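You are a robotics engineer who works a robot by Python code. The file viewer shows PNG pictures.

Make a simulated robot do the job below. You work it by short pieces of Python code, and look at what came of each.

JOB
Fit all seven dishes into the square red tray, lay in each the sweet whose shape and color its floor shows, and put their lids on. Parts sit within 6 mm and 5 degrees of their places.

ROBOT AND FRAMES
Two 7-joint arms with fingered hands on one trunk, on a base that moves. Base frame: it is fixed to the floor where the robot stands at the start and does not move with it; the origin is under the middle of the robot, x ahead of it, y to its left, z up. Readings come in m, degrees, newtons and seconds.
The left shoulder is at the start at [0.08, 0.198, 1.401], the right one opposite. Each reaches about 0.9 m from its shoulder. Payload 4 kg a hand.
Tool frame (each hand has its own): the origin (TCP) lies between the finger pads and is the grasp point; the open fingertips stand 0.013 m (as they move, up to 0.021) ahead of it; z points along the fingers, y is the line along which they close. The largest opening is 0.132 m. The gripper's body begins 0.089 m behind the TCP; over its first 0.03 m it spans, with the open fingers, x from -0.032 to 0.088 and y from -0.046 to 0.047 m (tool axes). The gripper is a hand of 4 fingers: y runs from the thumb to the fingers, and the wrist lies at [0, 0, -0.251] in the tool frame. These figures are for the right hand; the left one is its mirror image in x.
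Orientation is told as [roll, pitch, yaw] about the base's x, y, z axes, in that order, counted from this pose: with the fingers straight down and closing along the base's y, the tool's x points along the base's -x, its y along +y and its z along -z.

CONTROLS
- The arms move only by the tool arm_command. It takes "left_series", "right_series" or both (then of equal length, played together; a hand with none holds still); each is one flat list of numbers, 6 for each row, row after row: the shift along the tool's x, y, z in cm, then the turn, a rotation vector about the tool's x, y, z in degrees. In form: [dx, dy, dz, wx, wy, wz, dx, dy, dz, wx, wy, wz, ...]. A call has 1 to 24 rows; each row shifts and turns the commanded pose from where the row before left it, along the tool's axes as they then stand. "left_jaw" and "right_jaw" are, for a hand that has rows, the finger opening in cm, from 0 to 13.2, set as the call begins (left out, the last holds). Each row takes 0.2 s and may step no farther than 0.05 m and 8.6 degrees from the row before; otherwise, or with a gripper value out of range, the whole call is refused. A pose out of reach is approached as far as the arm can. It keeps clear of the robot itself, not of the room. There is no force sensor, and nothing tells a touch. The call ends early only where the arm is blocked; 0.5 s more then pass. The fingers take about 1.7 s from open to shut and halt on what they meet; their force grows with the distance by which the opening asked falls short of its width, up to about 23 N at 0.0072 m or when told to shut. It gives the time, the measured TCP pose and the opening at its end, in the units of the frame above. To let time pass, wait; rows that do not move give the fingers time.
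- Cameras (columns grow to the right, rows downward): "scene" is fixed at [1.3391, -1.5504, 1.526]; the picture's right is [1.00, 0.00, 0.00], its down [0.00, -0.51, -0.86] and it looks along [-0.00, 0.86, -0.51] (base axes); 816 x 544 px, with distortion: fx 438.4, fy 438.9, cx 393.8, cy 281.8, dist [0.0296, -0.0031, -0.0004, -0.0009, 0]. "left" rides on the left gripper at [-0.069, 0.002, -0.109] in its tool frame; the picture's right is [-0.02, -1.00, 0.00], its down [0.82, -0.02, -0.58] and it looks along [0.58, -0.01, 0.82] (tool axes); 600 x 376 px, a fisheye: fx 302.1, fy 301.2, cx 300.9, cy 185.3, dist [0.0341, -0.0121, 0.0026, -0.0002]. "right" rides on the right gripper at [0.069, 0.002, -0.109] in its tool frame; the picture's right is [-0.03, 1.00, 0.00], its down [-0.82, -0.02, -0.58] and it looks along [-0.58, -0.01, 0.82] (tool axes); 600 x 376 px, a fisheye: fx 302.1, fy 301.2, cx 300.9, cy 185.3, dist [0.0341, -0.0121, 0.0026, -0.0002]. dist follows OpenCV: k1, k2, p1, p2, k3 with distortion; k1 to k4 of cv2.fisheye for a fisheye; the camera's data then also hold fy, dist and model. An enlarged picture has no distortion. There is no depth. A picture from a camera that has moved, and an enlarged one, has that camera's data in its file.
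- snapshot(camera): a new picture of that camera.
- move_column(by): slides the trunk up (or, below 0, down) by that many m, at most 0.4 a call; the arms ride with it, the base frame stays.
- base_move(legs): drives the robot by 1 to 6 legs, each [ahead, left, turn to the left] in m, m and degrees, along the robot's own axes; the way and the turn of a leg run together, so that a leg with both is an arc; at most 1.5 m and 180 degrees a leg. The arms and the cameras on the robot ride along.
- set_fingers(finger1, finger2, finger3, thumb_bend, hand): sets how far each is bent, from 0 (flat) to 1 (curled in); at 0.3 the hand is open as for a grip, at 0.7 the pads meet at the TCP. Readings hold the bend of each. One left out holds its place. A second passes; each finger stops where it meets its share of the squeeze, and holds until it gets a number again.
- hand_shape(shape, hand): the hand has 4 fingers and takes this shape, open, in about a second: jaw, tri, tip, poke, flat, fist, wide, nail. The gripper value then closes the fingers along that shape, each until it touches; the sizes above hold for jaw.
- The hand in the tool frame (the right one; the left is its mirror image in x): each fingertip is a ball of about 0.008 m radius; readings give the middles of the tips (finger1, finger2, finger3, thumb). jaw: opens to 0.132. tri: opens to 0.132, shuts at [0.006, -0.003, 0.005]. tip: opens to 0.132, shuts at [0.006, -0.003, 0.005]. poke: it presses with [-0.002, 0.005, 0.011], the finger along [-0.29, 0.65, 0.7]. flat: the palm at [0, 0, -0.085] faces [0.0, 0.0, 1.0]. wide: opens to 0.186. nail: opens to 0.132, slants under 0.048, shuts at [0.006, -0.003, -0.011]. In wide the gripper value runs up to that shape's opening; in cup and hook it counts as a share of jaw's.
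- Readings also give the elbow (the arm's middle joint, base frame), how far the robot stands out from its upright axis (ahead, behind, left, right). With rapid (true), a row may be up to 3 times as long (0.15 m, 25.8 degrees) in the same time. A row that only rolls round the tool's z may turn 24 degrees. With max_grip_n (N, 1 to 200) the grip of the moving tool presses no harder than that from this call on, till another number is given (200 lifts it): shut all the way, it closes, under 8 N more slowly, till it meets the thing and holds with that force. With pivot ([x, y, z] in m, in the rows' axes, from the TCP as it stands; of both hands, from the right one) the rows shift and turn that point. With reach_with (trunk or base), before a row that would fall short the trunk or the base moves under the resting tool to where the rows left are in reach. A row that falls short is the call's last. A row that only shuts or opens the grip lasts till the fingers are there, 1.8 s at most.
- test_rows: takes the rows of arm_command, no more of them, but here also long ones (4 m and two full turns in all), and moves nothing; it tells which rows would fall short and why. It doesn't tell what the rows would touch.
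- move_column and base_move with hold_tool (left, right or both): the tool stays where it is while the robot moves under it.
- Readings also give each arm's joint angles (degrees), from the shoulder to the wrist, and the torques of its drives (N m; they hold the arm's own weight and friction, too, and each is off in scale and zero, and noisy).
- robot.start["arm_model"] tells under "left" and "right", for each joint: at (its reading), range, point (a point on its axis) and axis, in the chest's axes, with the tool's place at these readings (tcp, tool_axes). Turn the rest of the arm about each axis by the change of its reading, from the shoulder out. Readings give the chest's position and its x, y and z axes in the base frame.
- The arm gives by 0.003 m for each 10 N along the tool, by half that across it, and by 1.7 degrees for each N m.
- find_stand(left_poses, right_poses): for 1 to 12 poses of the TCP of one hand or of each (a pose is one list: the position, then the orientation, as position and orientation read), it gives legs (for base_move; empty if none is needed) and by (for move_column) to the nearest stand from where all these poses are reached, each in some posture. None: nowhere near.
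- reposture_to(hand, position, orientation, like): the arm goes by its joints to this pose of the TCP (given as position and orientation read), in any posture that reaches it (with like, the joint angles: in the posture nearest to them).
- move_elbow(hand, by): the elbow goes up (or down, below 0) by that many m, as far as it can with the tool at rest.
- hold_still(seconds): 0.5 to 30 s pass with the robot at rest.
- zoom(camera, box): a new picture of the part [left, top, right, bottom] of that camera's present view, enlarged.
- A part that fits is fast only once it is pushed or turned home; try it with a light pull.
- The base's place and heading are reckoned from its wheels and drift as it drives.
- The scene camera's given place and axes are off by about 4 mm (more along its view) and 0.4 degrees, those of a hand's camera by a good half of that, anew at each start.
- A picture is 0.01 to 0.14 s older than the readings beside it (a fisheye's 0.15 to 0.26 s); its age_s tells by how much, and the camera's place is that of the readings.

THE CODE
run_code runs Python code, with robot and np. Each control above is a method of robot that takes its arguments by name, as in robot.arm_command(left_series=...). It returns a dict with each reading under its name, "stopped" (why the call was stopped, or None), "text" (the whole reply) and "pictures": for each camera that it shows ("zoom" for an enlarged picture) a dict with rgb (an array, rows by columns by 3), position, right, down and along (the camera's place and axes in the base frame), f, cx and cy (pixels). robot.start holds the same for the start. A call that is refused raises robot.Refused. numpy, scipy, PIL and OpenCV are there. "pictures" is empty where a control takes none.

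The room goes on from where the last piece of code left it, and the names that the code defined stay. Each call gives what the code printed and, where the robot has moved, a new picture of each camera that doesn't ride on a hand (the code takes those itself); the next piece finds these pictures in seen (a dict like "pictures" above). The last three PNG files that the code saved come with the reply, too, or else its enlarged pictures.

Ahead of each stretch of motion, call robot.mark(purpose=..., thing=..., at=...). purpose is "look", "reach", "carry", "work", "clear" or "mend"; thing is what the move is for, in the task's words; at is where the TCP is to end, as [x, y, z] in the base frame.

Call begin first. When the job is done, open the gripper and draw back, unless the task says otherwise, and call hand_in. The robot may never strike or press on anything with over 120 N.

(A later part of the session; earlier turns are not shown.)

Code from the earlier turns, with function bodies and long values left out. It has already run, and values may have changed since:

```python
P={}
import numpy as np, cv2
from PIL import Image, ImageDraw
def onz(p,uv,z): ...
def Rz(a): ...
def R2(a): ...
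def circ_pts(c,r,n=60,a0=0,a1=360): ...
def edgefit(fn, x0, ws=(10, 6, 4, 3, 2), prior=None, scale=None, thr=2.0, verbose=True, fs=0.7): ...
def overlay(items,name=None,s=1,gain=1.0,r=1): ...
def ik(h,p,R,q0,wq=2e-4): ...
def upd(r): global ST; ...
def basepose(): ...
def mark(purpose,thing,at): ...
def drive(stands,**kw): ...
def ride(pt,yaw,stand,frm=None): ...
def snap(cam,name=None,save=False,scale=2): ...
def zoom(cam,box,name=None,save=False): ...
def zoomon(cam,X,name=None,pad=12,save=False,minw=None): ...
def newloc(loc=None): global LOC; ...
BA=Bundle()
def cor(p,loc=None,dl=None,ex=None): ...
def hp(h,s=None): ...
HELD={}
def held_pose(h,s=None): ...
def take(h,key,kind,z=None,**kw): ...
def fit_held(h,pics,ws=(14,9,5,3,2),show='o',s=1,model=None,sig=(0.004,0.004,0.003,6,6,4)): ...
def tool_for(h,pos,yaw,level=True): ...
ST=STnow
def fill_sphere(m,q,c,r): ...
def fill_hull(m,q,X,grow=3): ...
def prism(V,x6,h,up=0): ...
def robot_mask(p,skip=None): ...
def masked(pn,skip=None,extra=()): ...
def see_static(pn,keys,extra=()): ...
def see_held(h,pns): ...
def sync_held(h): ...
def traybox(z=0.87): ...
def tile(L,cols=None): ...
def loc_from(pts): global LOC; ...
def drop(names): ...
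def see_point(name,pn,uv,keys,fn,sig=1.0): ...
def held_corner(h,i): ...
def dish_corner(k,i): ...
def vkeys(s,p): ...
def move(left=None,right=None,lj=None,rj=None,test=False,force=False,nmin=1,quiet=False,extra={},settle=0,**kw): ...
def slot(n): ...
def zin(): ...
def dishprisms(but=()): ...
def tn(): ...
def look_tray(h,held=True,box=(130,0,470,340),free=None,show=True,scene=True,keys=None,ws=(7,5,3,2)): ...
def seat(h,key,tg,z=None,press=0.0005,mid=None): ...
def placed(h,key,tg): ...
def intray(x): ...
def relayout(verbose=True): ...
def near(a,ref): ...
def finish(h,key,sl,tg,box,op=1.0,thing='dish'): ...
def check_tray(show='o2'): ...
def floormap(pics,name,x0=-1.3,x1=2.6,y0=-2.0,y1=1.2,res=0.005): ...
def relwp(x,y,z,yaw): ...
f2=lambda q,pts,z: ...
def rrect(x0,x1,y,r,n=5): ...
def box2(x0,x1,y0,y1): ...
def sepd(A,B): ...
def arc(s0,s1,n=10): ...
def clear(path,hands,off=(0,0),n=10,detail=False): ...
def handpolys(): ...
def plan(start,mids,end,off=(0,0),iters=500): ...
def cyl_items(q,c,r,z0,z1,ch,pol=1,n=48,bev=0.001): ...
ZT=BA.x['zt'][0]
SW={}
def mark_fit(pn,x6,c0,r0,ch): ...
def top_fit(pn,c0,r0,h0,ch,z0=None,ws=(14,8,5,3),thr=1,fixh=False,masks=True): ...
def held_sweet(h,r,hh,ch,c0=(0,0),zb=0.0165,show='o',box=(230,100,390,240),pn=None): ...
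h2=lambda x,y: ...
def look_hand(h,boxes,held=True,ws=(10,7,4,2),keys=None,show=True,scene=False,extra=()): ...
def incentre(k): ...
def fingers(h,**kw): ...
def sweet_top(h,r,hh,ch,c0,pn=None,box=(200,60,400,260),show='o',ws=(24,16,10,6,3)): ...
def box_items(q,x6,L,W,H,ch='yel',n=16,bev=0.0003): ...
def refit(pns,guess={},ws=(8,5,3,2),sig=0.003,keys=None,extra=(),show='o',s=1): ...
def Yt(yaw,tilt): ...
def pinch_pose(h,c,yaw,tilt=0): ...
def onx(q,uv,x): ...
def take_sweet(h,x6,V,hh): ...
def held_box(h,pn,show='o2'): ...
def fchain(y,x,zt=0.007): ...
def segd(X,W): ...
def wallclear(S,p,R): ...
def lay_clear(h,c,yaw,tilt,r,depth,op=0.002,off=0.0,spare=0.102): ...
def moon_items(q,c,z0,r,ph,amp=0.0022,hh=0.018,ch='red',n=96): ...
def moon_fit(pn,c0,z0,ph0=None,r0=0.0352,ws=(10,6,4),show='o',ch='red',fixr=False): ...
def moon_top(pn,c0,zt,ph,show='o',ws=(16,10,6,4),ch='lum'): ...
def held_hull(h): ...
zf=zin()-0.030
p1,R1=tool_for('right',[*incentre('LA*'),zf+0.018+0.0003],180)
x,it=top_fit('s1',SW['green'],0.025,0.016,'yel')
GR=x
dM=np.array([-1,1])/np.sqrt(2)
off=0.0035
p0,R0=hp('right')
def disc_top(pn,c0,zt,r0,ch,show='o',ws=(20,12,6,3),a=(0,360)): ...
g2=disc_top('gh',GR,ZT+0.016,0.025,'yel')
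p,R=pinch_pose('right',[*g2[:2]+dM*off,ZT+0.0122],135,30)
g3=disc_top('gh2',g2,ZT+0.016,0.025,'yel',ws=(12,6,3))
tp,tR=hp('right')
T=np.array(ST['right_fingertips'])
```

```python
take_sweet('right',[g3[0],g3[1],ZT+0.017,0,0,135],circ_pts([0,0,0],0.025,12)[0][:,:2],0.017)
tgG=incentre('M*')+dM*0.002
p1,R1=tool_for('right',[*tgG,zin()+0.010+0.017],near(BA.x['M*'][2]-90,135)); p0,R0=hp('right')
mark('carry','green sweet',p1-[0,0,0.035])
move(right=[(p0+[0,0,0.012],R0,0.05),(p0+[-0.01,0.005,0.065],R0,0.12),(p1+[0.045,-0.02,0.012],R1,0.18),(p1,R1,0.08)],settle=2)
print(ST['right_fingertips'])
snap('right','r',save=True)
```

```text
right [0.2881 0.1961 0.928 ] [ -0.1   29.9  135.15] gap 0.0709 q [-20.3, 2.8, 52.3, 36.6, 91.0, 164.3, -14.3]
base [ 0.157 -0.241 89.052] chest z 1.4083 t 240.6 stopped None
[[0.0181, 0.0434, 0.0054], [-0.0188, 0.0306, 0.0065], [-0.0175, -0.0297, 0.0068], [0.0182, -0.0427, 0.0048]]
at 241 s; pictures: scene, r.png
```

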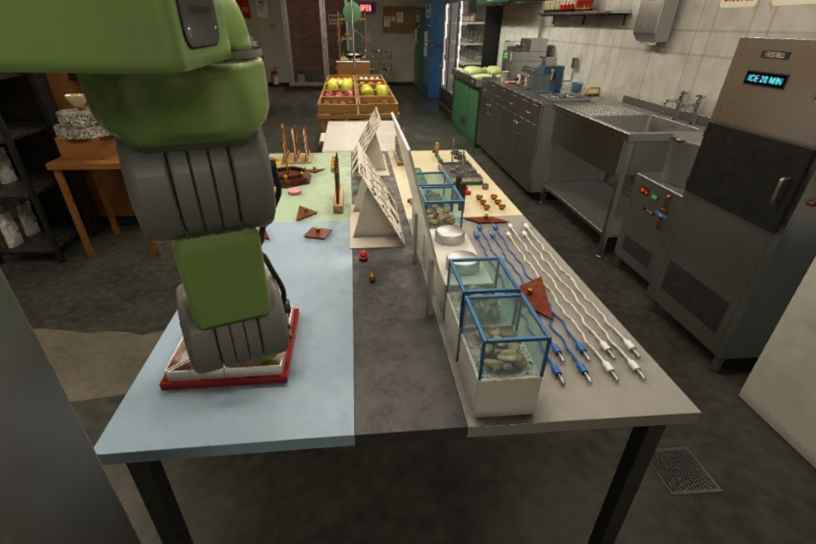

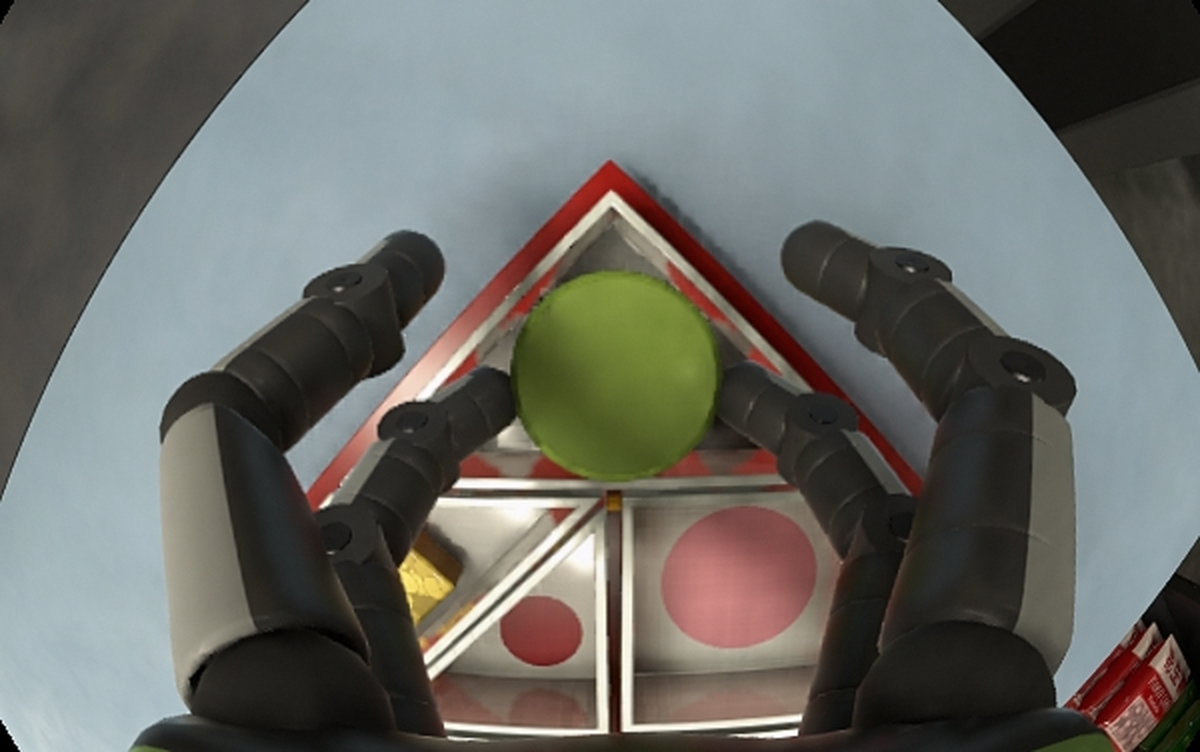

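```python
t=tn(); zoom('right',(170,60,450,290),'a'+t); zoom('right',(190,200,430,376),'b'+t)
n=refit(['a'+t,'b'+t],{},ws=(7,4,2),extra=[held_hull('right')],show='o2',s=1.4)
hz=held_pose('right'); zoom('right',(230,120,385,275),'gh3'); g4=disc_top('gh3',hz,hz[2]-0.001,0.025,'col',ws=(12,6,3)); print(hz.round(4),tgG.round(4))
tp,tR=hp('right'); HELD['right']['rel']=(tR.T@(np.r_[g4[:2],hz[2]]-tp),HELD['right']['rel'][1])
for sh in (0.0015,0.0025):
  for drop_ in (0.010,0.006,0.003,0):
    p1,R1=tool_for('right',[*incentre('M*')+dM*sh,zf+0.017+drop_],near(BA.x['M*'][2]-90,135))
    print(sh,drop_,[round(1e3*wallclear(fchain(y,-0.018,0.0065)+fchain(-y,-0.018,0.0065),p1,R1),1) for y in (0.0305,0.0345,0.0365)])
```

```text
pts 483 inl 422 med 0.3
offsets {'L1': [-1.3, -0.1], 'L2': [-1.3, 1.8], 'M': [1.0, -1.3], 'S1': [1.3, -0.7], 'Q': [-0.1, -1.1], 'S2': [1.1, 2.2], 'P': [1.1, 0.7]}
gaps [('L1|wallu-', 2.3), ('L1|L2', 2.8), ('L1|S1', 3.4), ('L1|Q', 2.8), ('L2|wallu-', 3.3), ('L2|wallv+', 1.8), ('L2|S2', 2.8), ('L2|P', 3.4), ('M|wallu+', 2.5), ('M|wallv-', 2.3), ('M|S1', 2.4), ('M|Q', 2.2), ('M|P', 2.2), ('S1|wallv-', 2.5), ('S1|Q', 0.1), ('Q|wallv-', 2.8), ('S2|P', 1.0), ('P|wallu+', 2.3)]
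angles {'L1': -0.02, 'L2': -0.02, 'M': -0.04, 'P': 0.37, 'S1': -0.35, 'S2': -0.22, 'Q': -0.24}
  fit: 72/90 pts, inl 70, med 0.33px
disc [0.2824 0.1991 0.0247]
[  0.2822   0.1998   0.9189   0.0045   0.0079 135.1248] [0.2817 0.2008]
0.0015 0.01 [4.9, 2.4, 1.2]
0.0015 0.006 [4.5, 2.4, 1.2]
0.0015 0.003 [3.3, 1.8, 1.1]
0.0015 0 [2.6, 0.9, 0.1]
0.0025 0.01 [5.6, 3.2, 1.9]
0.0025 0.006 [4.0, 3.2, 1.9]
0.0025 0.003 [2.7, 2.5, 1.7]
0.0025 0 [2.0, 1.6, 0.7]
at 241 s; pictures: o2.png, o.png
```

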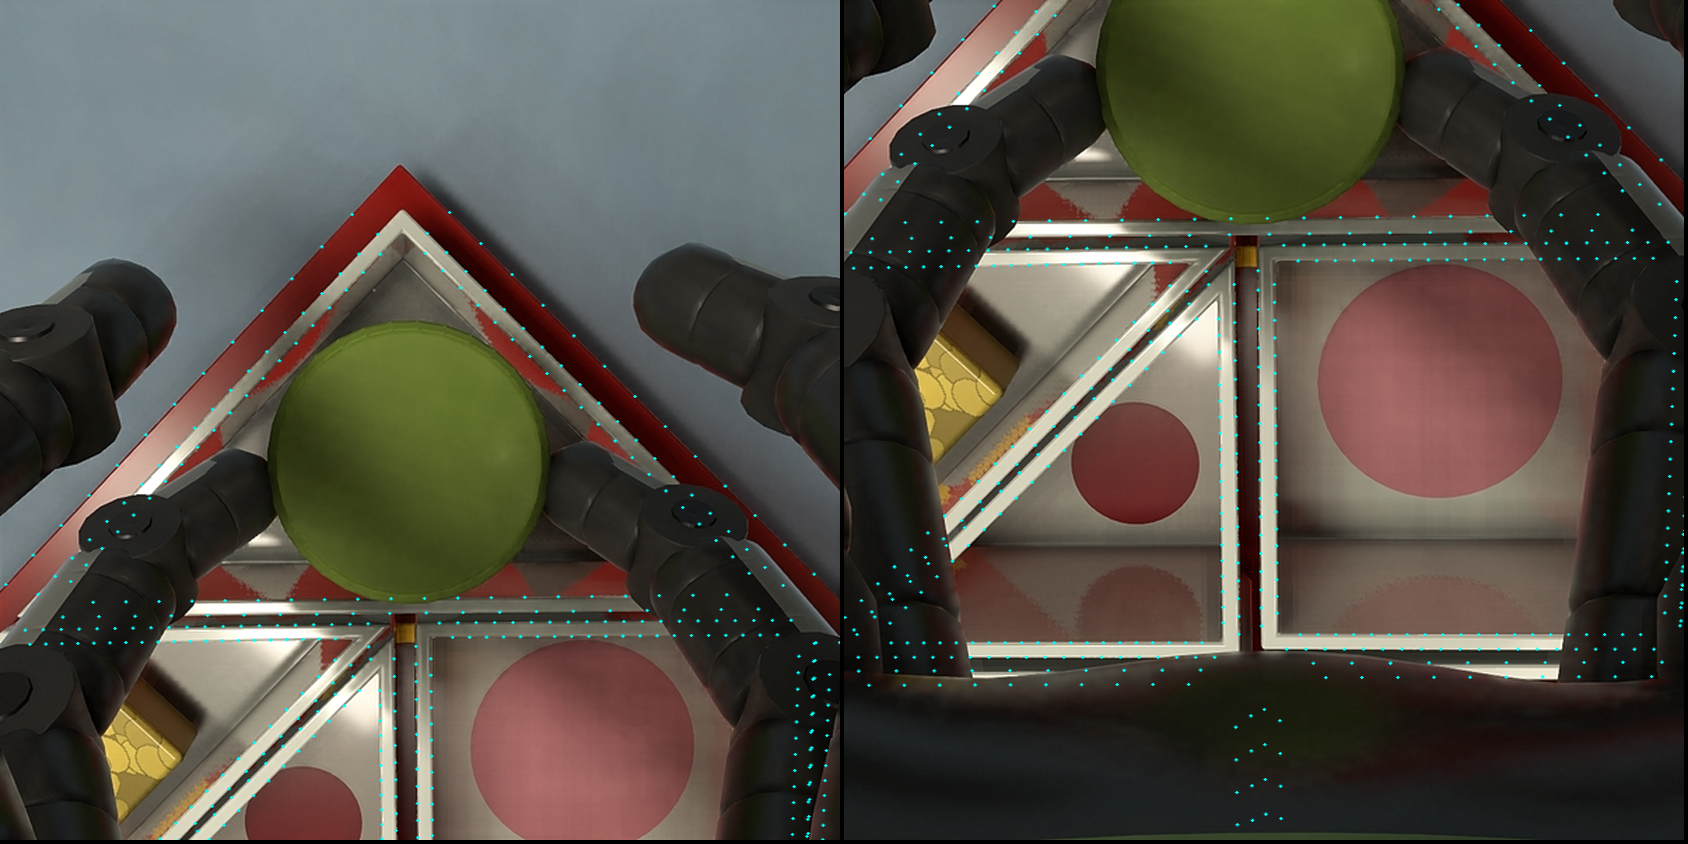

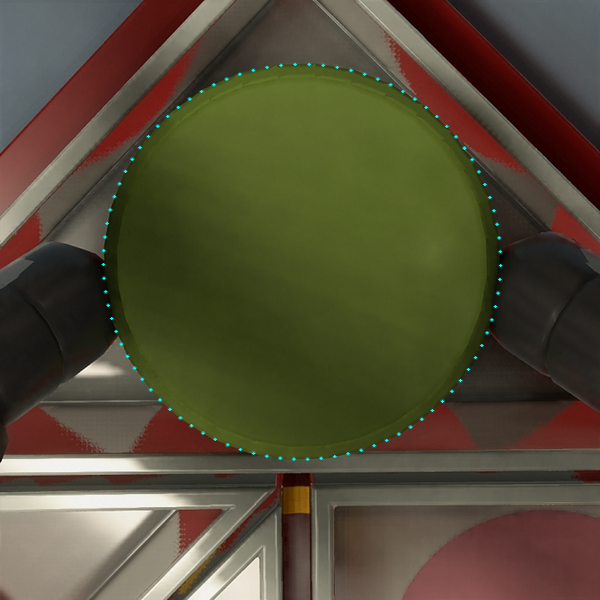

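```python
p1,R1=tool_for('right',[*incentre('M*')+dM*0.002,zf+0.017+0.003],near(BA.x['M*'][2]-90,135))
move(right=[(p1+[0,0,0.028],R1,0.04),(p1+[0,0,0.008],R1,0.06),(p1,R1,0.03)])
mark('clear','green sweet',p1+[0,0,0.05])
fingers('right',finger2=0.54,finger3=0.54); HELD.pop('right')
t=tn(); zoom('right',(150,60,470,350),'a'+t)
n=refit(['a'+t],{'M*':np.zeros(3)},ws=(5,3,2),show='o2',s=1.5,extra=[circ_pts([*incentre('M*'),zf+0.017],0.028)[0]])
zoom('right',(230,120,385,275),'gh3'); g5=disc_top('gh3',incentre('M*')+dM*0.002,zf+0.016,0.025,'yel',ws=(12,6,3)); print(incentre('M*').round(4))
```

```text
right [0.2898 0.1974 0.8901] [ -0.2   29.9  135.27] gap 0.0709 q [-20.2, 6.7, 43.4, 37.5, 103.0, 151.4, -1.7]
base [ 0.159 -0.243 89.167] chest z 1.4054 t 242.2 stopped None
right bend [0.49, 0.54, 0.54, 0.49] tips [[0.0181, 0.0434, 0.0054], [-0.018, 0.0344, 0.0059], [-0.0181, -0.0326, 0.0051], [0.0182, -0.0427, 0.0048]] gap 0.0709 None
pts 216 inl 194 med 0.27
offsets {'L1': [-1.3, -0.1], 'L2': [-1.3, 1.8], 'M': [1.2, -1.2], 'S1': [1.3, -0.7], 'Q': [-0.1, -1.2], 'S2': [1.2, 2.1], 'P': [1.2, 0.8]}
gaps [('L1|wallu-', 2.3), ('L1|L2', 2.8), ('L1|S1', 3.4), ('L1|Q', 2.9), ('L2|wallu-', 3.3), ('L2|wallv+', 1.8), ('L2|S2', 2.9), ('L2|P', 3.3), ('M|wallu+', 2.3), ('M|wallv-', 2.3), ('M|S1', 2.4), ('M|Q', 2.1), ('M|P', 2.2), ('S1|wallv-', 2.5), ('S1|Q', 0.1), ('Q|wallv-', 2.7), ('S2|P', 0.9), ('P|wallu+', 2.2)]
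angles {'L1': -0.02, 'L2': -0.02, 'M': -0.09, 'P': 0.4, 'S1': -0.35, 'S2': -0.32, 'Q': -0.27}
  fit: 83/90 pts, inl 82, med 0.34px
disc [0.2827 0.2014 0.025 ]
[0.2831 0.1993]
at 243 s; pictures: scene, o2.png, o.png
```

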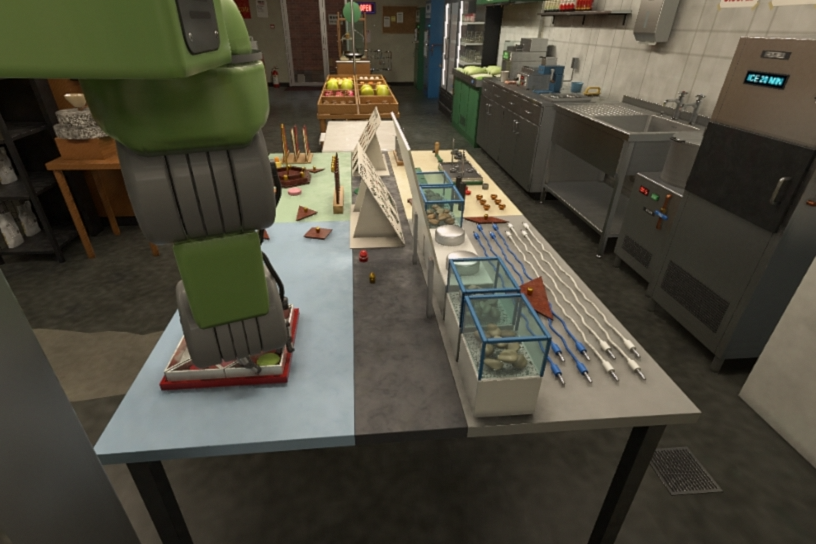

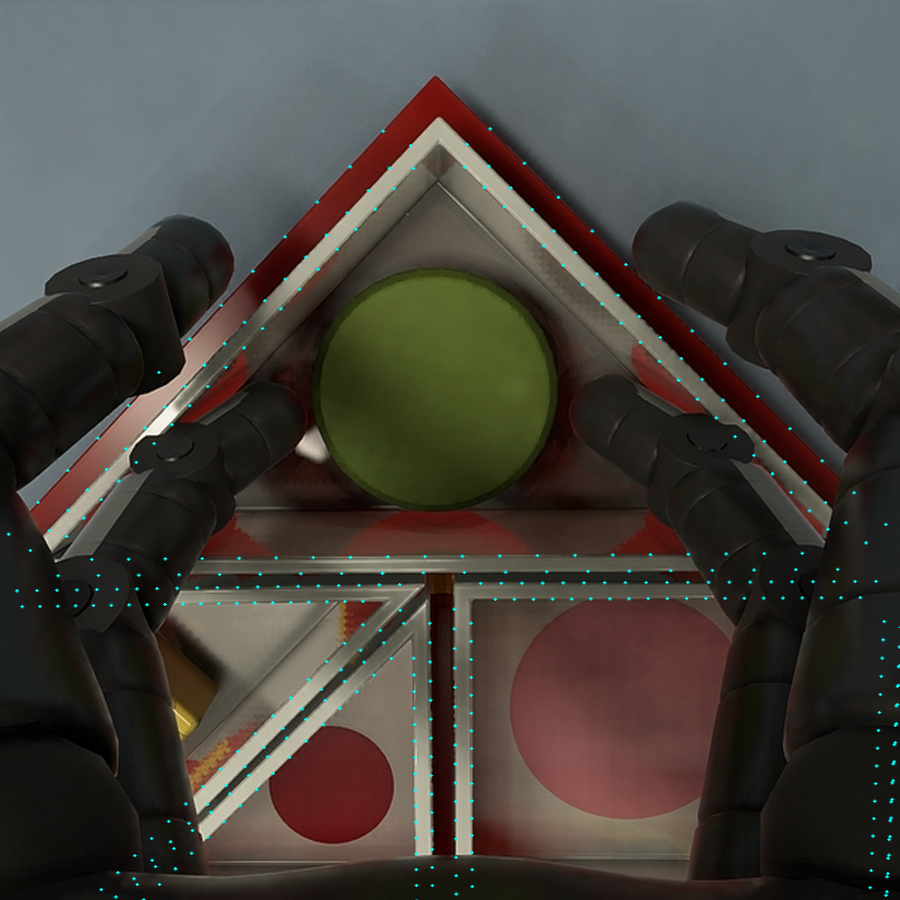

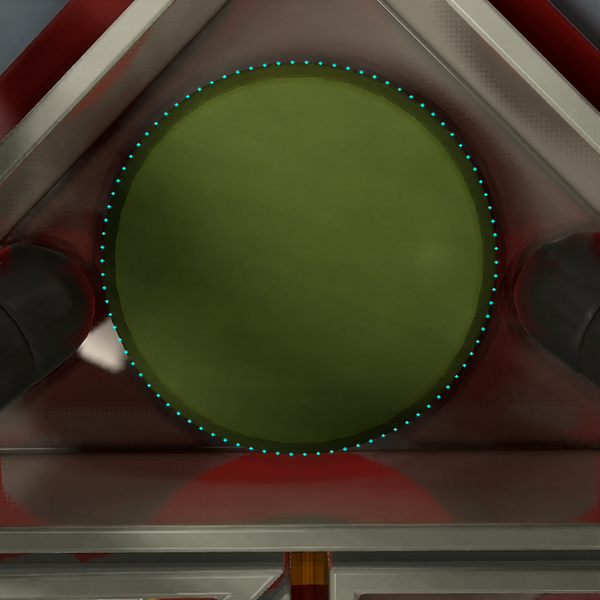

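```python
zoomon('scene',np.array([[-0.05,1.1,0.85],[0.5,1.1,0.85],[-0.05,1.9,0.85],[0.5,1.9,1.15]]),'s2',save=True)
print([(k,P[k]['cam'],P[k]['st']['time_s'],cor(P[k])['position'].round(2).tolist()) for k in P if isinstance(P[k],dict) and P[k].get('cam') in('left','right') and 'loc' in P[k] and cor(P[k])['position'][1]>0.9])
for k in ('S0','s_S0','SF','sc'):
    if k in P: print(k,P[k]['rgb'].shape,P[k]['st']['time_s'])
```

```text
[('L0', 'left', 0.0, [0.01, 1.04, 1.22]), ('L1', 'left', 8.3, [0.38, 1.69, 1.29]), ('R1', 'right', 8.3, [0.29, 1.22, 1.13]), ('L1z', 'left', 8.3, [0.38, 1.69, 1.29]), ('R1z', 'right', 8.3, [0.29, 1.22, 1.13]), ('R1z2', 'right', 8.3, [0.29, 1.22, 1.13]), ('L1t', 'left', 8.3, [0.38, 1.69, 1.29]), ('R1t', 'right', 8.3, [0.29, 1.22, 1.13]), ('R2', 'right', 10.2, [0.36, 1.34, 1.03]), ('R2z', 'right', 10.2, [0.36, 1.34, 1.03]), ('R3z', 'right', 13.3, [0.36, 1.34, 0.99]), ('R4z', 'right', 14.8, [0.36, 1.34, 1.03]), ('L5', 'left', 18.9, [0.44, 1.57, 1.02]), ('L5z', 'left', 18.9, [0.44, 1.57, 1.02]), ('L7z', 'left', 23.1, [0.44, 1.57, 0.99]), ('L8z', 'left', 24.1, [0.44, 1.57, 1.01]), ('L9z', 'left', 27.2, [0.28, 1.48, 1.06]), ('left67.4', 'left', 67.4, [0.19, 1.25, 1.03]), ('left74.5', 'left', 74.5, [0.21, 1.09, 1.05]), ('RF', 'right', 137.4, [1.03, 0.95, 1.11])]
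Traceback (most recent call last):
  File "code123", line 4, in <module>
    if k in P: print(k,P[k]['rgb'].shape,P[k]['st']['time_s'])
                                         ~~~~^^^^^^
KeyError: 'st'
at 243 s; pictures: s2.png
```

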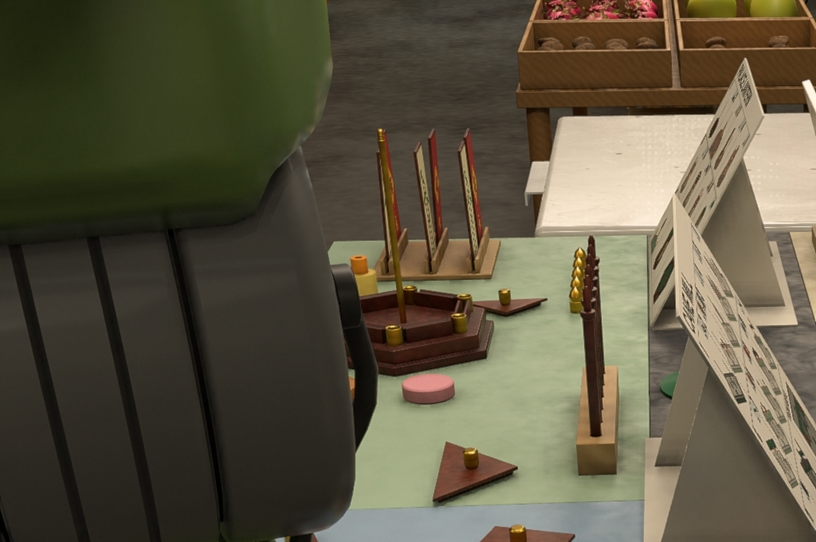

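```python
L=[cv2.resize(P[k]['rgb'],None,fx=1.5,fy=1.5) for k in ('L0','L1','R1','R2')]
Image.fromarray(tile(L)).save('o.png')
print({k:P[k]['rgb'].shape for k in P if k.startswith('s_')})
Image.fromarray(tile([P[k]['rgb'] for k in ('s_a','s_b','s_c','s_d','s_e','s_f')])).save('o2.png')
```

```text
{'s_a': (542, 816, 3), 's_b': (542, 816, 3), 's_c': (542, 816, 3), 's_d': (542, 816, 3), 's_e': (542, 816, 3), 's_f': (542, 816, 3), 's_g': (542, 816, 3), 's_h': (542, 816, 3), 's_k': (542, 816, 3), 's_m': (542, 816, 3), 's_S0': (544, 816, 3)}
at 243 s; pictures: o.png, o2.png
```

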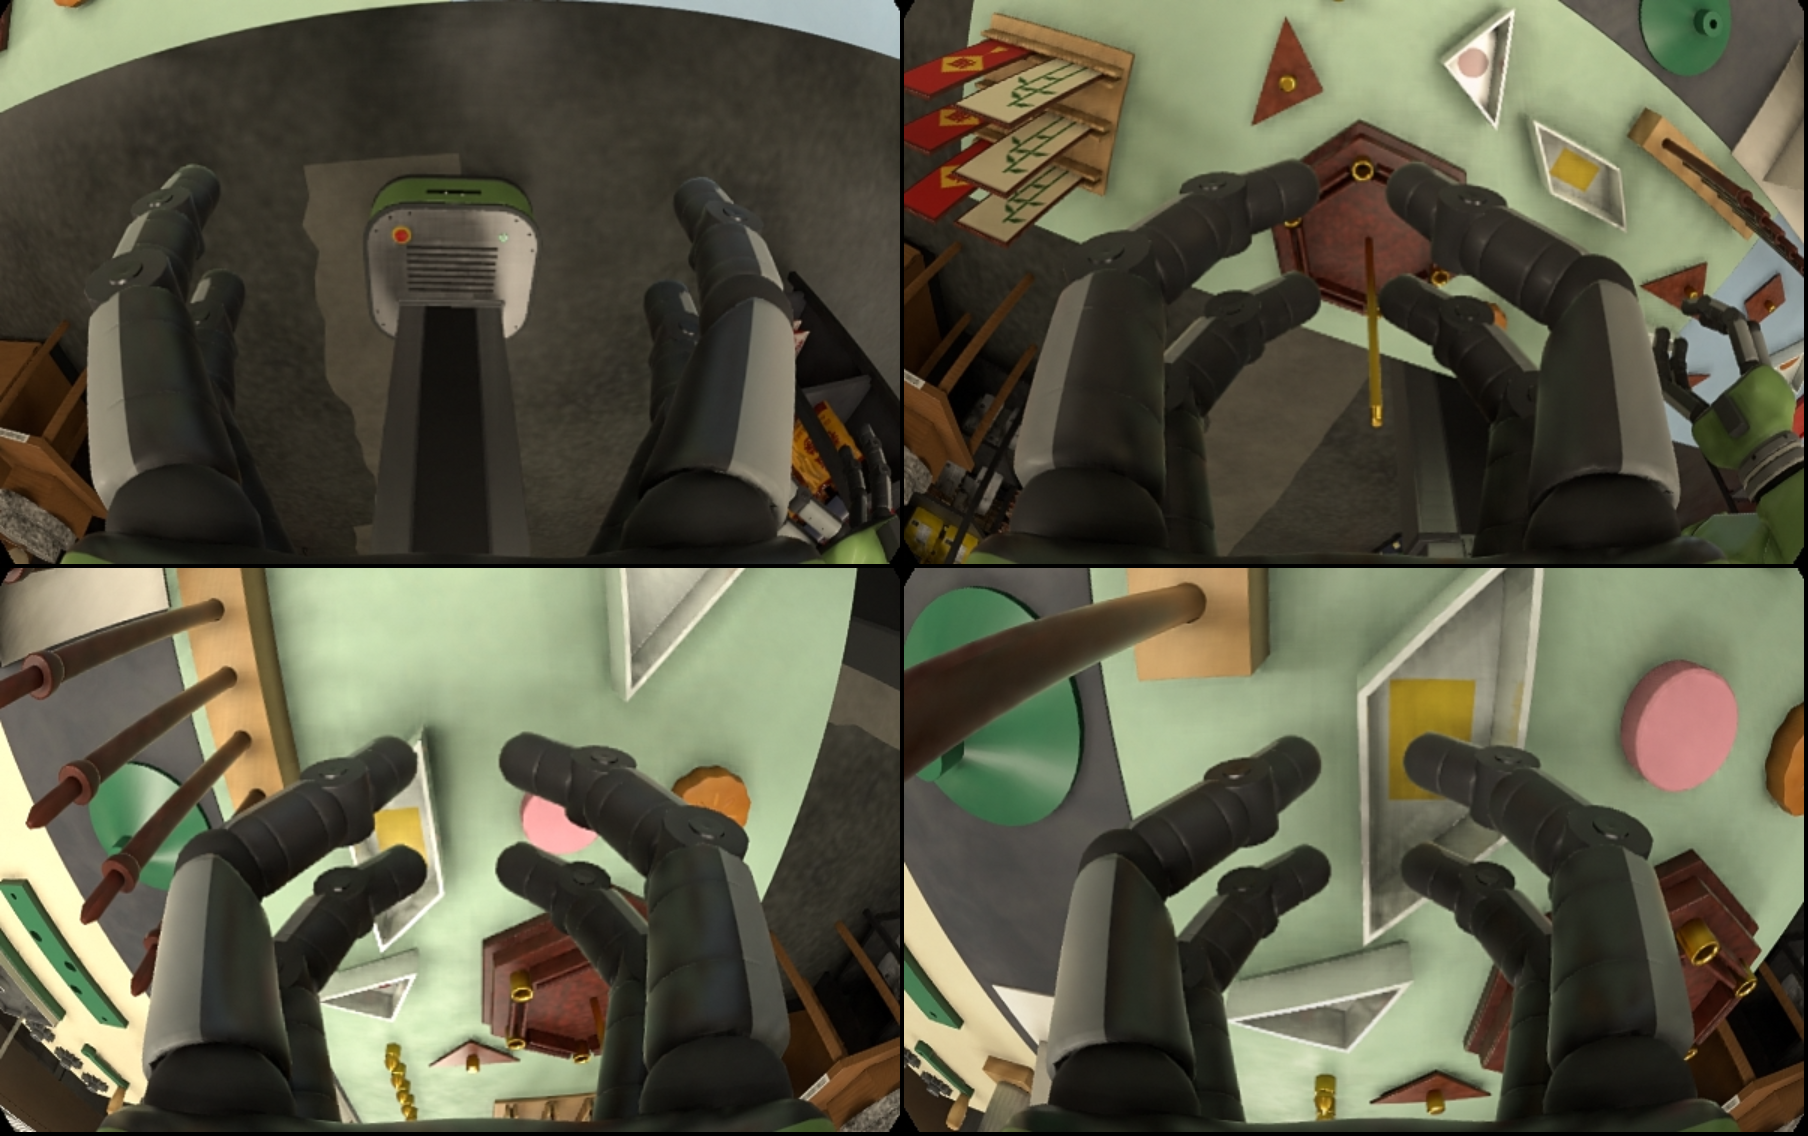

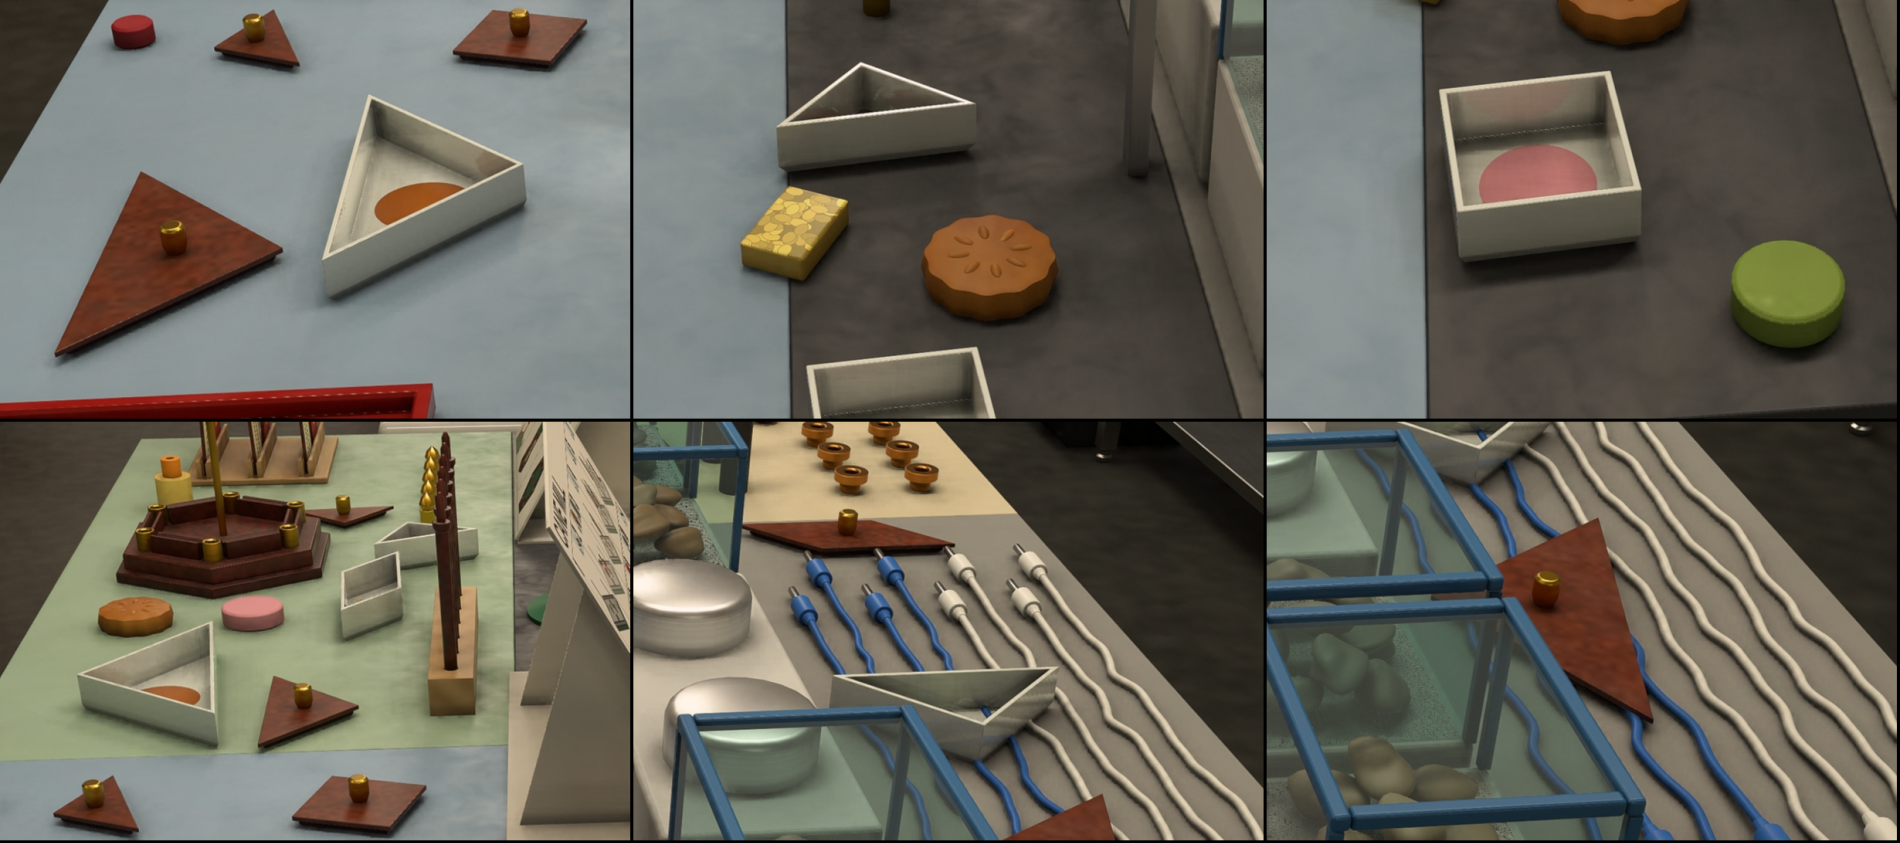

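```python
p=dict(P['s_S0']); p['cam']='scene'; sc=snap('scene')
q=cor(sc); print('floor pts',onz(q,[(95,253),(10,265),(60,262),(0,330)],0).round(2))
pd=dict(P['s_d']); pd['cam']='scene'; qd=cor(pd); s=630/816
print('pavilion',onz(qd,np.array([(210,590-421),(120,580-421),(325,572-421)])/s,ZT).round(3))
print('bottle',onz(qd,np.array([(174,520-421)])/s,ZT).round(3))
floormap([p,sc],'o',x0=-1.6,x1=1.2,y0=-1.0,y1=2.6,res=0.005)
```

```text
floor pts [[-1.49  2.6   0.  ]
 [-1.98  2.45 -0.  ]
 [-1.66  2.47  0.  ]
 [-1.54  1.65  0.  ]]
pavilion [[0.158 1.484 0.851]
 [0.061 1.524 0.851]
 [0.272 1.533 0.851]]
bottle [[0.087 1.734 0.851]]
at 243 s; pictures: o.png
```

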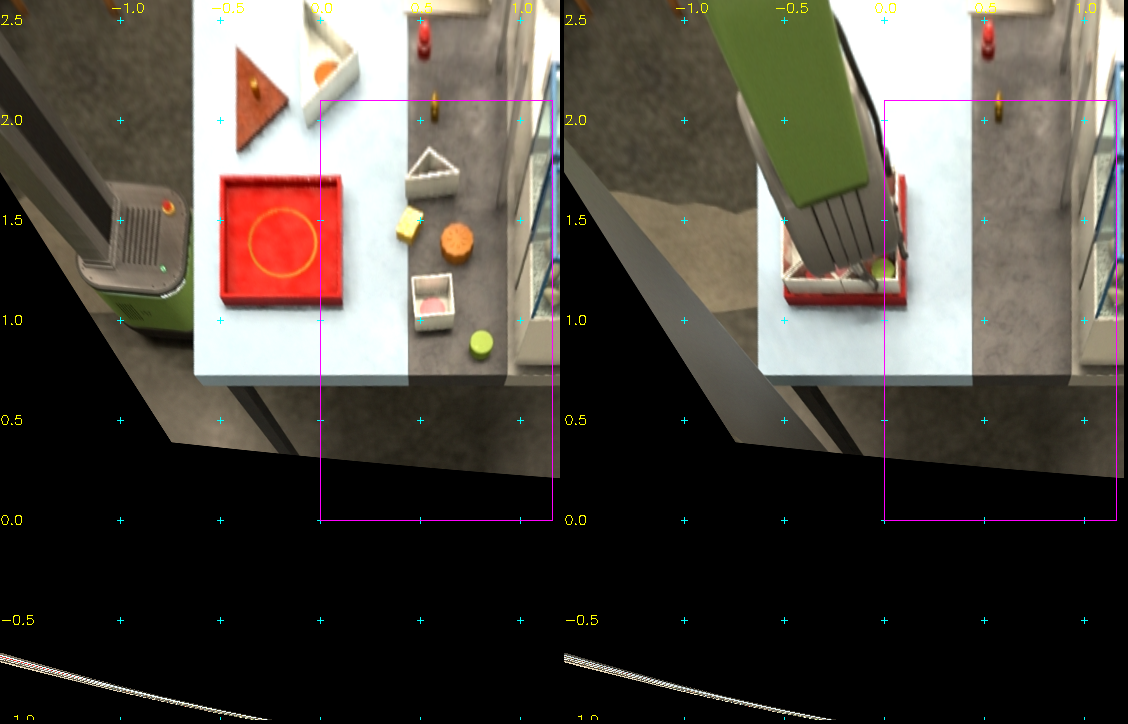

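```python
pl=snap('left','l',save=True,scale=1.5)
G3=np.array([-0.20,0.98,55.]); b=basepose()
route=[np.array(x,float) for x in [(-0.17,-0.27,88),(-0.33,-0.06,82),(-0.33,0.35,72),G3]]
print(clear([b]+route,handpolys(),(0,0),14,True))
def ikcheck(h,stand,p,R,q0=None,cz=1.405):
    pc=np.r_[(np.array(p[:2])-stand[:2])@R2(stand[2]),p[2]-cz]; Rc=Rz(-stand[2])@R; best=None
    sh=np.array([0.0765,0.198 if h=='left' else -0.197]); w=(pc-0.251*Rc[:,2])[:2]-sh; az=np.degrees(np.arctan2(w[1],w[0]))
    for q7 in (-140,-50,40,130):
        q,e=ik(h,pc,Rc,q0 if q0 is not None else [az if h=='left' else -az,5,45,45,130,125,q7])
        if best is None or e<best[1]-1e-3: best=(q,e)
    print(h,'radial',round(np.linalg.norm(w),3),'az',round(az),'err',round(best[1],3),best[0].round(0)); return best[0]
PK=np.array([0.2132,1.3835]); MB=np.array([0.0998,1.3834]); Nd=np.array([-0.30,0.30,0.])
for ps in (15,30): ikcheck('right',G3,*pinch_pose('right',[*PK,ZT+0.012],ps,5))
for ps in (180,210,240): ikcheck('left',G3,*pinch_pose('left',[*MB,ZT+0.012],ps,20))
ikcheck('left',Nd,*pinch_pose('left',[*incentre('LB*'),zf+0.013],270,20)); ikcheck('left',Nd,*pinch_pose('left',[*incentre('LB*'),zf+0.06],270,20))
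ikcheck('right',Nd,*pinch_pose('right',[*incentre('SQ*'),zf+0.02],0,5))
for tilt in (0,5,10):
    print(tilt,[lay_clear('right',incentre('SQ*'),0,tilt,0.028,d,op=0.0015) for d in (0.004,0.008,0.012)])
```

```text
{'leg': np.float64(0.7271047641738131), 'leg0': np.float64(0.03325105018723415), 'sign': np.float64(1.1488262742133324), 'wallA': np.float64(0.9020111234481978), 'wallB': np.float64(0.39958306829904755), 'wallC': np.float64(1.8121047641738133), 'top': np.float64(0.10255407236107104), 'tank0': np.float64(0.8740344352345633), 'hw0': np.float64(1.0529637668583767), 'tank1': np.float64(0.31299887318380193), 'hw1': np.float64(1.0352125637905611)}
right radial 0.502 az 10 err 0.0 [-10.  23.  12.  58. 143. 120. 100.]
right radial 0.503 az 10 err 0.0 [-10.  22.  16.  55. 142. 120.  84.]
left radial 0.539 az -30 err 0.0 [-30.  34.  12.  39. 125. 129.  18.]
left radial 0.547 az -26 err 0.0 [ -26.   37.   32.    2.   36. -111.  -53.]
left radial 0.538 az -23 err 0.0 [-23.  32.  16.  37. 144. 128.  73.]
left radial 0.425 az -9 err 0.0 [-10.   2.  26.  71. 160. 118. 152.]
left radial 0.425 az -9 err 0.0 [-10.  -1.  35.  72. 155. 128. 149.]
right radial 0.442 az 16 err 0.0 [-16.   3.  32.  65. 133. 133.  57.]
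0 [(1.4, 6.5), (0.2, 2.5), (-0.9, -1.5)]
5 [(0.9, 9.6), (-0.4, 5.6), (-1.7, 1.6)]
10 [(0.5, 12.6), (-1.1, 8.6), (-2.6, 4.6)]
at 243 s; pictures: l.png
```

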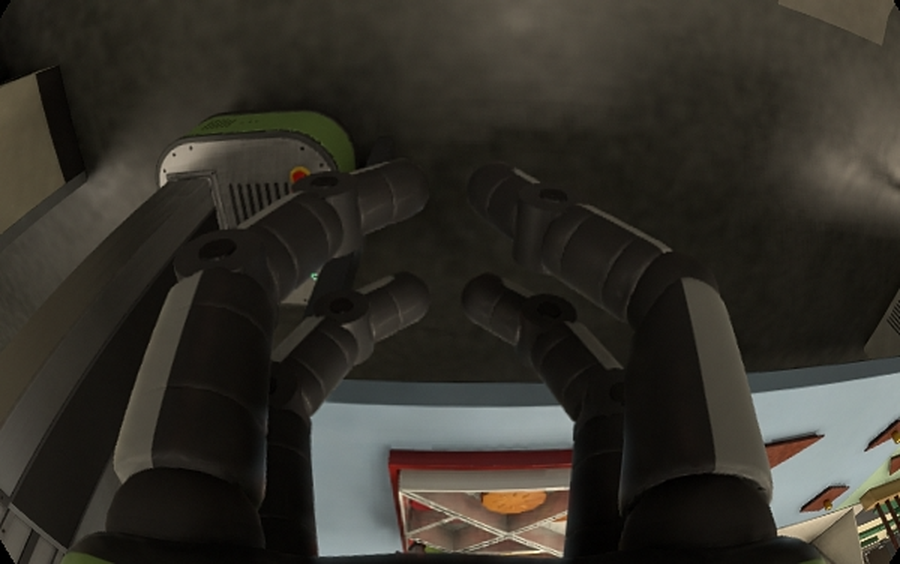

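```python
def rideR(p,R,stand):
    q,a=ride(p,0,stand); return q,Rz(a)@R
pL,RL=pinch_pose('left',[*MB,ZT+0.075],195,20); pl_,Rl_=rideR(pL,RL,G3)
pr_,yr_=relwp(0.40,-0.25,0.96,20)
p0,R0=hp('right'); print(pl_,pr_)
move(right=[(p0+[0,0,0.012],R0,0.05),(p0+[0,0,0.055],R0,0.12)],quiet=True)
mark('reach','mooncake sweet',pL-[0,0,0.063])
move(left=[(pl_,Rl_)],right=[(pr_,yr_)],lj=9.0,rj=8.0)
print(clear([basepose()]+route,handpolys(),(0,0),14,True))
drive(route); upd(robot.hold_still(seconds=0.5)); newloc()
snap('left','l',save=True,scale=1.5); snap('right','r',save=True,scale=1.5)
```

```text
[0.1702 0.248  0.9373] [0.4144 0.1536 0.96  ]
left [0.1708 0.2482 0.9384] [  -0.2   -19.8  -131.12] gap 0.09 q [-28.5, 27.4, 24.0, 44.2, 110.5, 153.4, 12.3]
right [0.4149 0.1525 0.9601] [ -0.1   -0.1  109.08] gap 0.0789 q [9.1, -31.0, 59.1, 83.8, 121.8, 145.5, 2.9]
base [ 0.159 -0.243 89.183] chest z 1.4082 t 248.3 stopped None
{'leg': np.float64(0.7271047641738131), 'leg0': np.float64(0.03325105018723415), 'sign': np.float64(1.1488262742133324), 'wallA': np.float64(0.9020111234481978), 'wallB': np.float64(0.39958306829904755), 'wallC': np.float64(1.8121047641738133), 'top': np.float64(0.10255407236107104), 'tank0': np.float64(0.4263728665033125), 'hw0': np.float64(1.0889524946883273), 'tank1': np.float64(0.17624185327220332), 'hw1': np.float64(0.9778401305298602)}
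legs [[-0.0353, 0.3279, -1.18], [0.1953, 0.1778, -6.0], [0.4, 0.0923, -10.0], [0.6241, 0.1654, -17.0]]
left [0.0798 1.3964 0.939 ] [  -0.5   -19.7  -164.92] gap 0.09 q [-28.6, 27.4, 24.0, 44.2, 110.5, 153.5, 12.3]
right [0.2289 1.1813 0.9602] [-0.1  -0.2  75.08] gap 0.0789 q [9.1, -31.1, 59.1, 83.9, 121.8, 145.5, 3.0]
base [-0.203  0.997 55.083] chest z 1.4082 t 258.6 stopped None
at 259 s; pictures: scene, l.png, r.png
```

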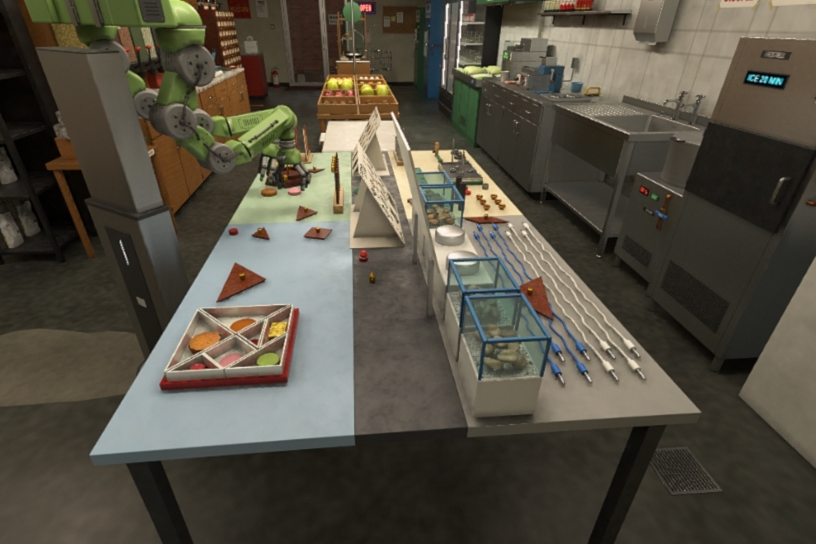

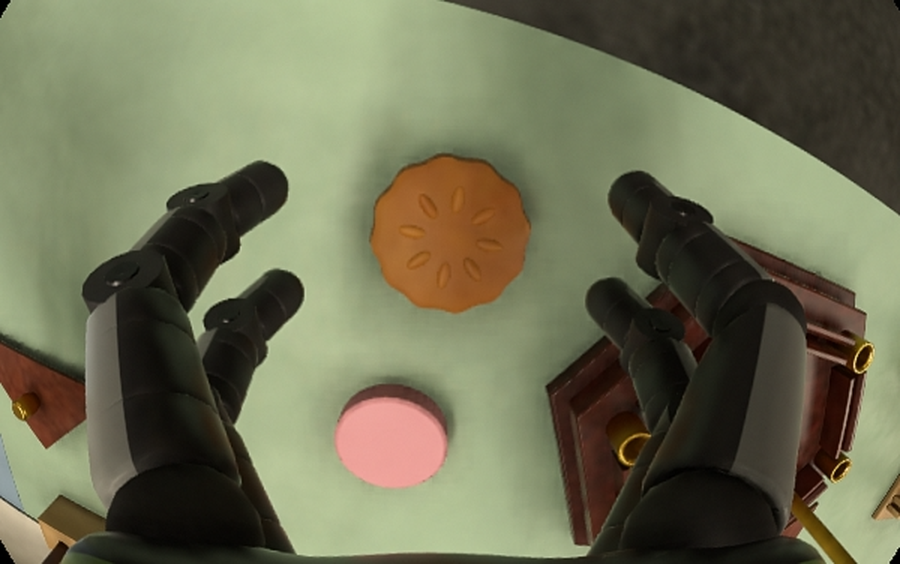

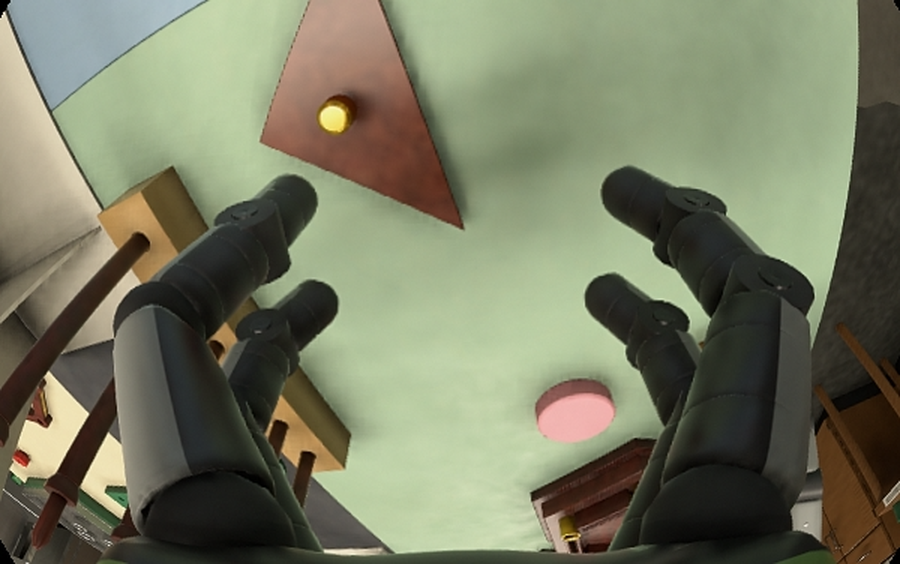

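```python
check_tray('o2')
zoomon('scene',np.array([[0.05,1.33,ZT],[0.26,1.43,ZT+0.02]]),'sk')
mB=moon_fit('sk',MB,ZT,show=None)
x,it=top_fit('sk',PK,0.028,0.018,'rg'); print('pink scene',x.round(4)); PKs=x
ql=cor(P['l']); a=onz(ql,[(450/1.5,233/1.5)],ZT+0.018)[0]; b_=onz(ql,[(391/1.5,441/1.5)],ZT+0.018)[0]; print(a.round(4),b_.round(4))
zoomon('left',circ_pts([*a[:2],ZT+0.01],0.042)[0],'mh'); zoomon('left',circ_pts([*b_[:2],ZT+0.01],0.035)[0],'ph')
m2=moon_top('mh',a,ZT+0.018,mB[3],ch='rg'); x,it=top_fit('ph',b_,0.028,0.018,'rg',fixh=True); print('pink left',x.round(4)); PKl=x
```

```text
st259.2:LA*: 120/120 inl 120 med 0.09;  st259.2:LB*: 120/120 inl 120 med 0.15;  st259.2:M*: 120/120 inl 120 med 0.16;  st259.2:PA*: 160/160 inl 160 med 0.16;  st259.2:SA*: 120/120 inl 120 med 0.24;  st259.2:SB*: 120/120 inl 120 med 0.12;  st259.2:SQ*: 160/160 inl 160 med 0.13;  st259.2:tray: 25/144 inl 24 med 0.18;  st259.2:ring: 0/140 inl 0 med -1.00;
offsets {'L1': [-1.6, 0.1], 'L2': [-1.6, 2.1], 'M': [1.3, -1.0], 'S1': [1.1, -0.5], 'Q': [0.0, -0.9], 'S2': [1.3, 2.4], 'P': [1.4, 1.0]}
gaps [('L1|wallu-', 2.0), ('L1|L2', 2.8), ('L1|S1', 3.5), ('L1|Q', 3.1), ('L2|wallu-', 3.0), ('L2|wallv+', 1.4), ('L2|S2', 3.3), ('M|wallu+', 2.0), ('M|wallv-', 2.4), ('M|S1', 2.7), ('M|Q', 2.2), ('M|P', 2.3), ('S1|wallv-', 2.7), ('S1|Q', 0.5), ('Q|wallv-', 3.0), ('S2|P', 1.2), ('P|wallu+', 2.0), ('P|wallv+', 3.4)]
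{'LA*': np.float64(-0.01), 'LB*': np.float64(-0.03), 'M*': np.float64(-0.18), 'PA*': np.float64(0.4), 'SA*': np.float64(-0.32), 'SB*': np.float64(-0.09), 'SQ*': np.float64(-0.31)}
moon [ 0.0997  1.3836  0.0342 -8.2142  0.0011  0.0182]
  fit: 59/72 pts, inl 59, med 0.09px
pink scene [0.2132 1.3843 0.0287 0.0184]
[0.0853 1.4006 0.869 ] [0.197  1.4021 0.869 ]
  fit: 143/144 pts, inl 59, med 1.18px
moon [ 0.0859  1.4002  0.0358 -8.4352]
  fit: 64/72 pts, inl 42, med 0.69px
pink left [0.2008 1.4017 0.0293 0.018 ]
at 259 s; pictures: o2.png, o.png
```

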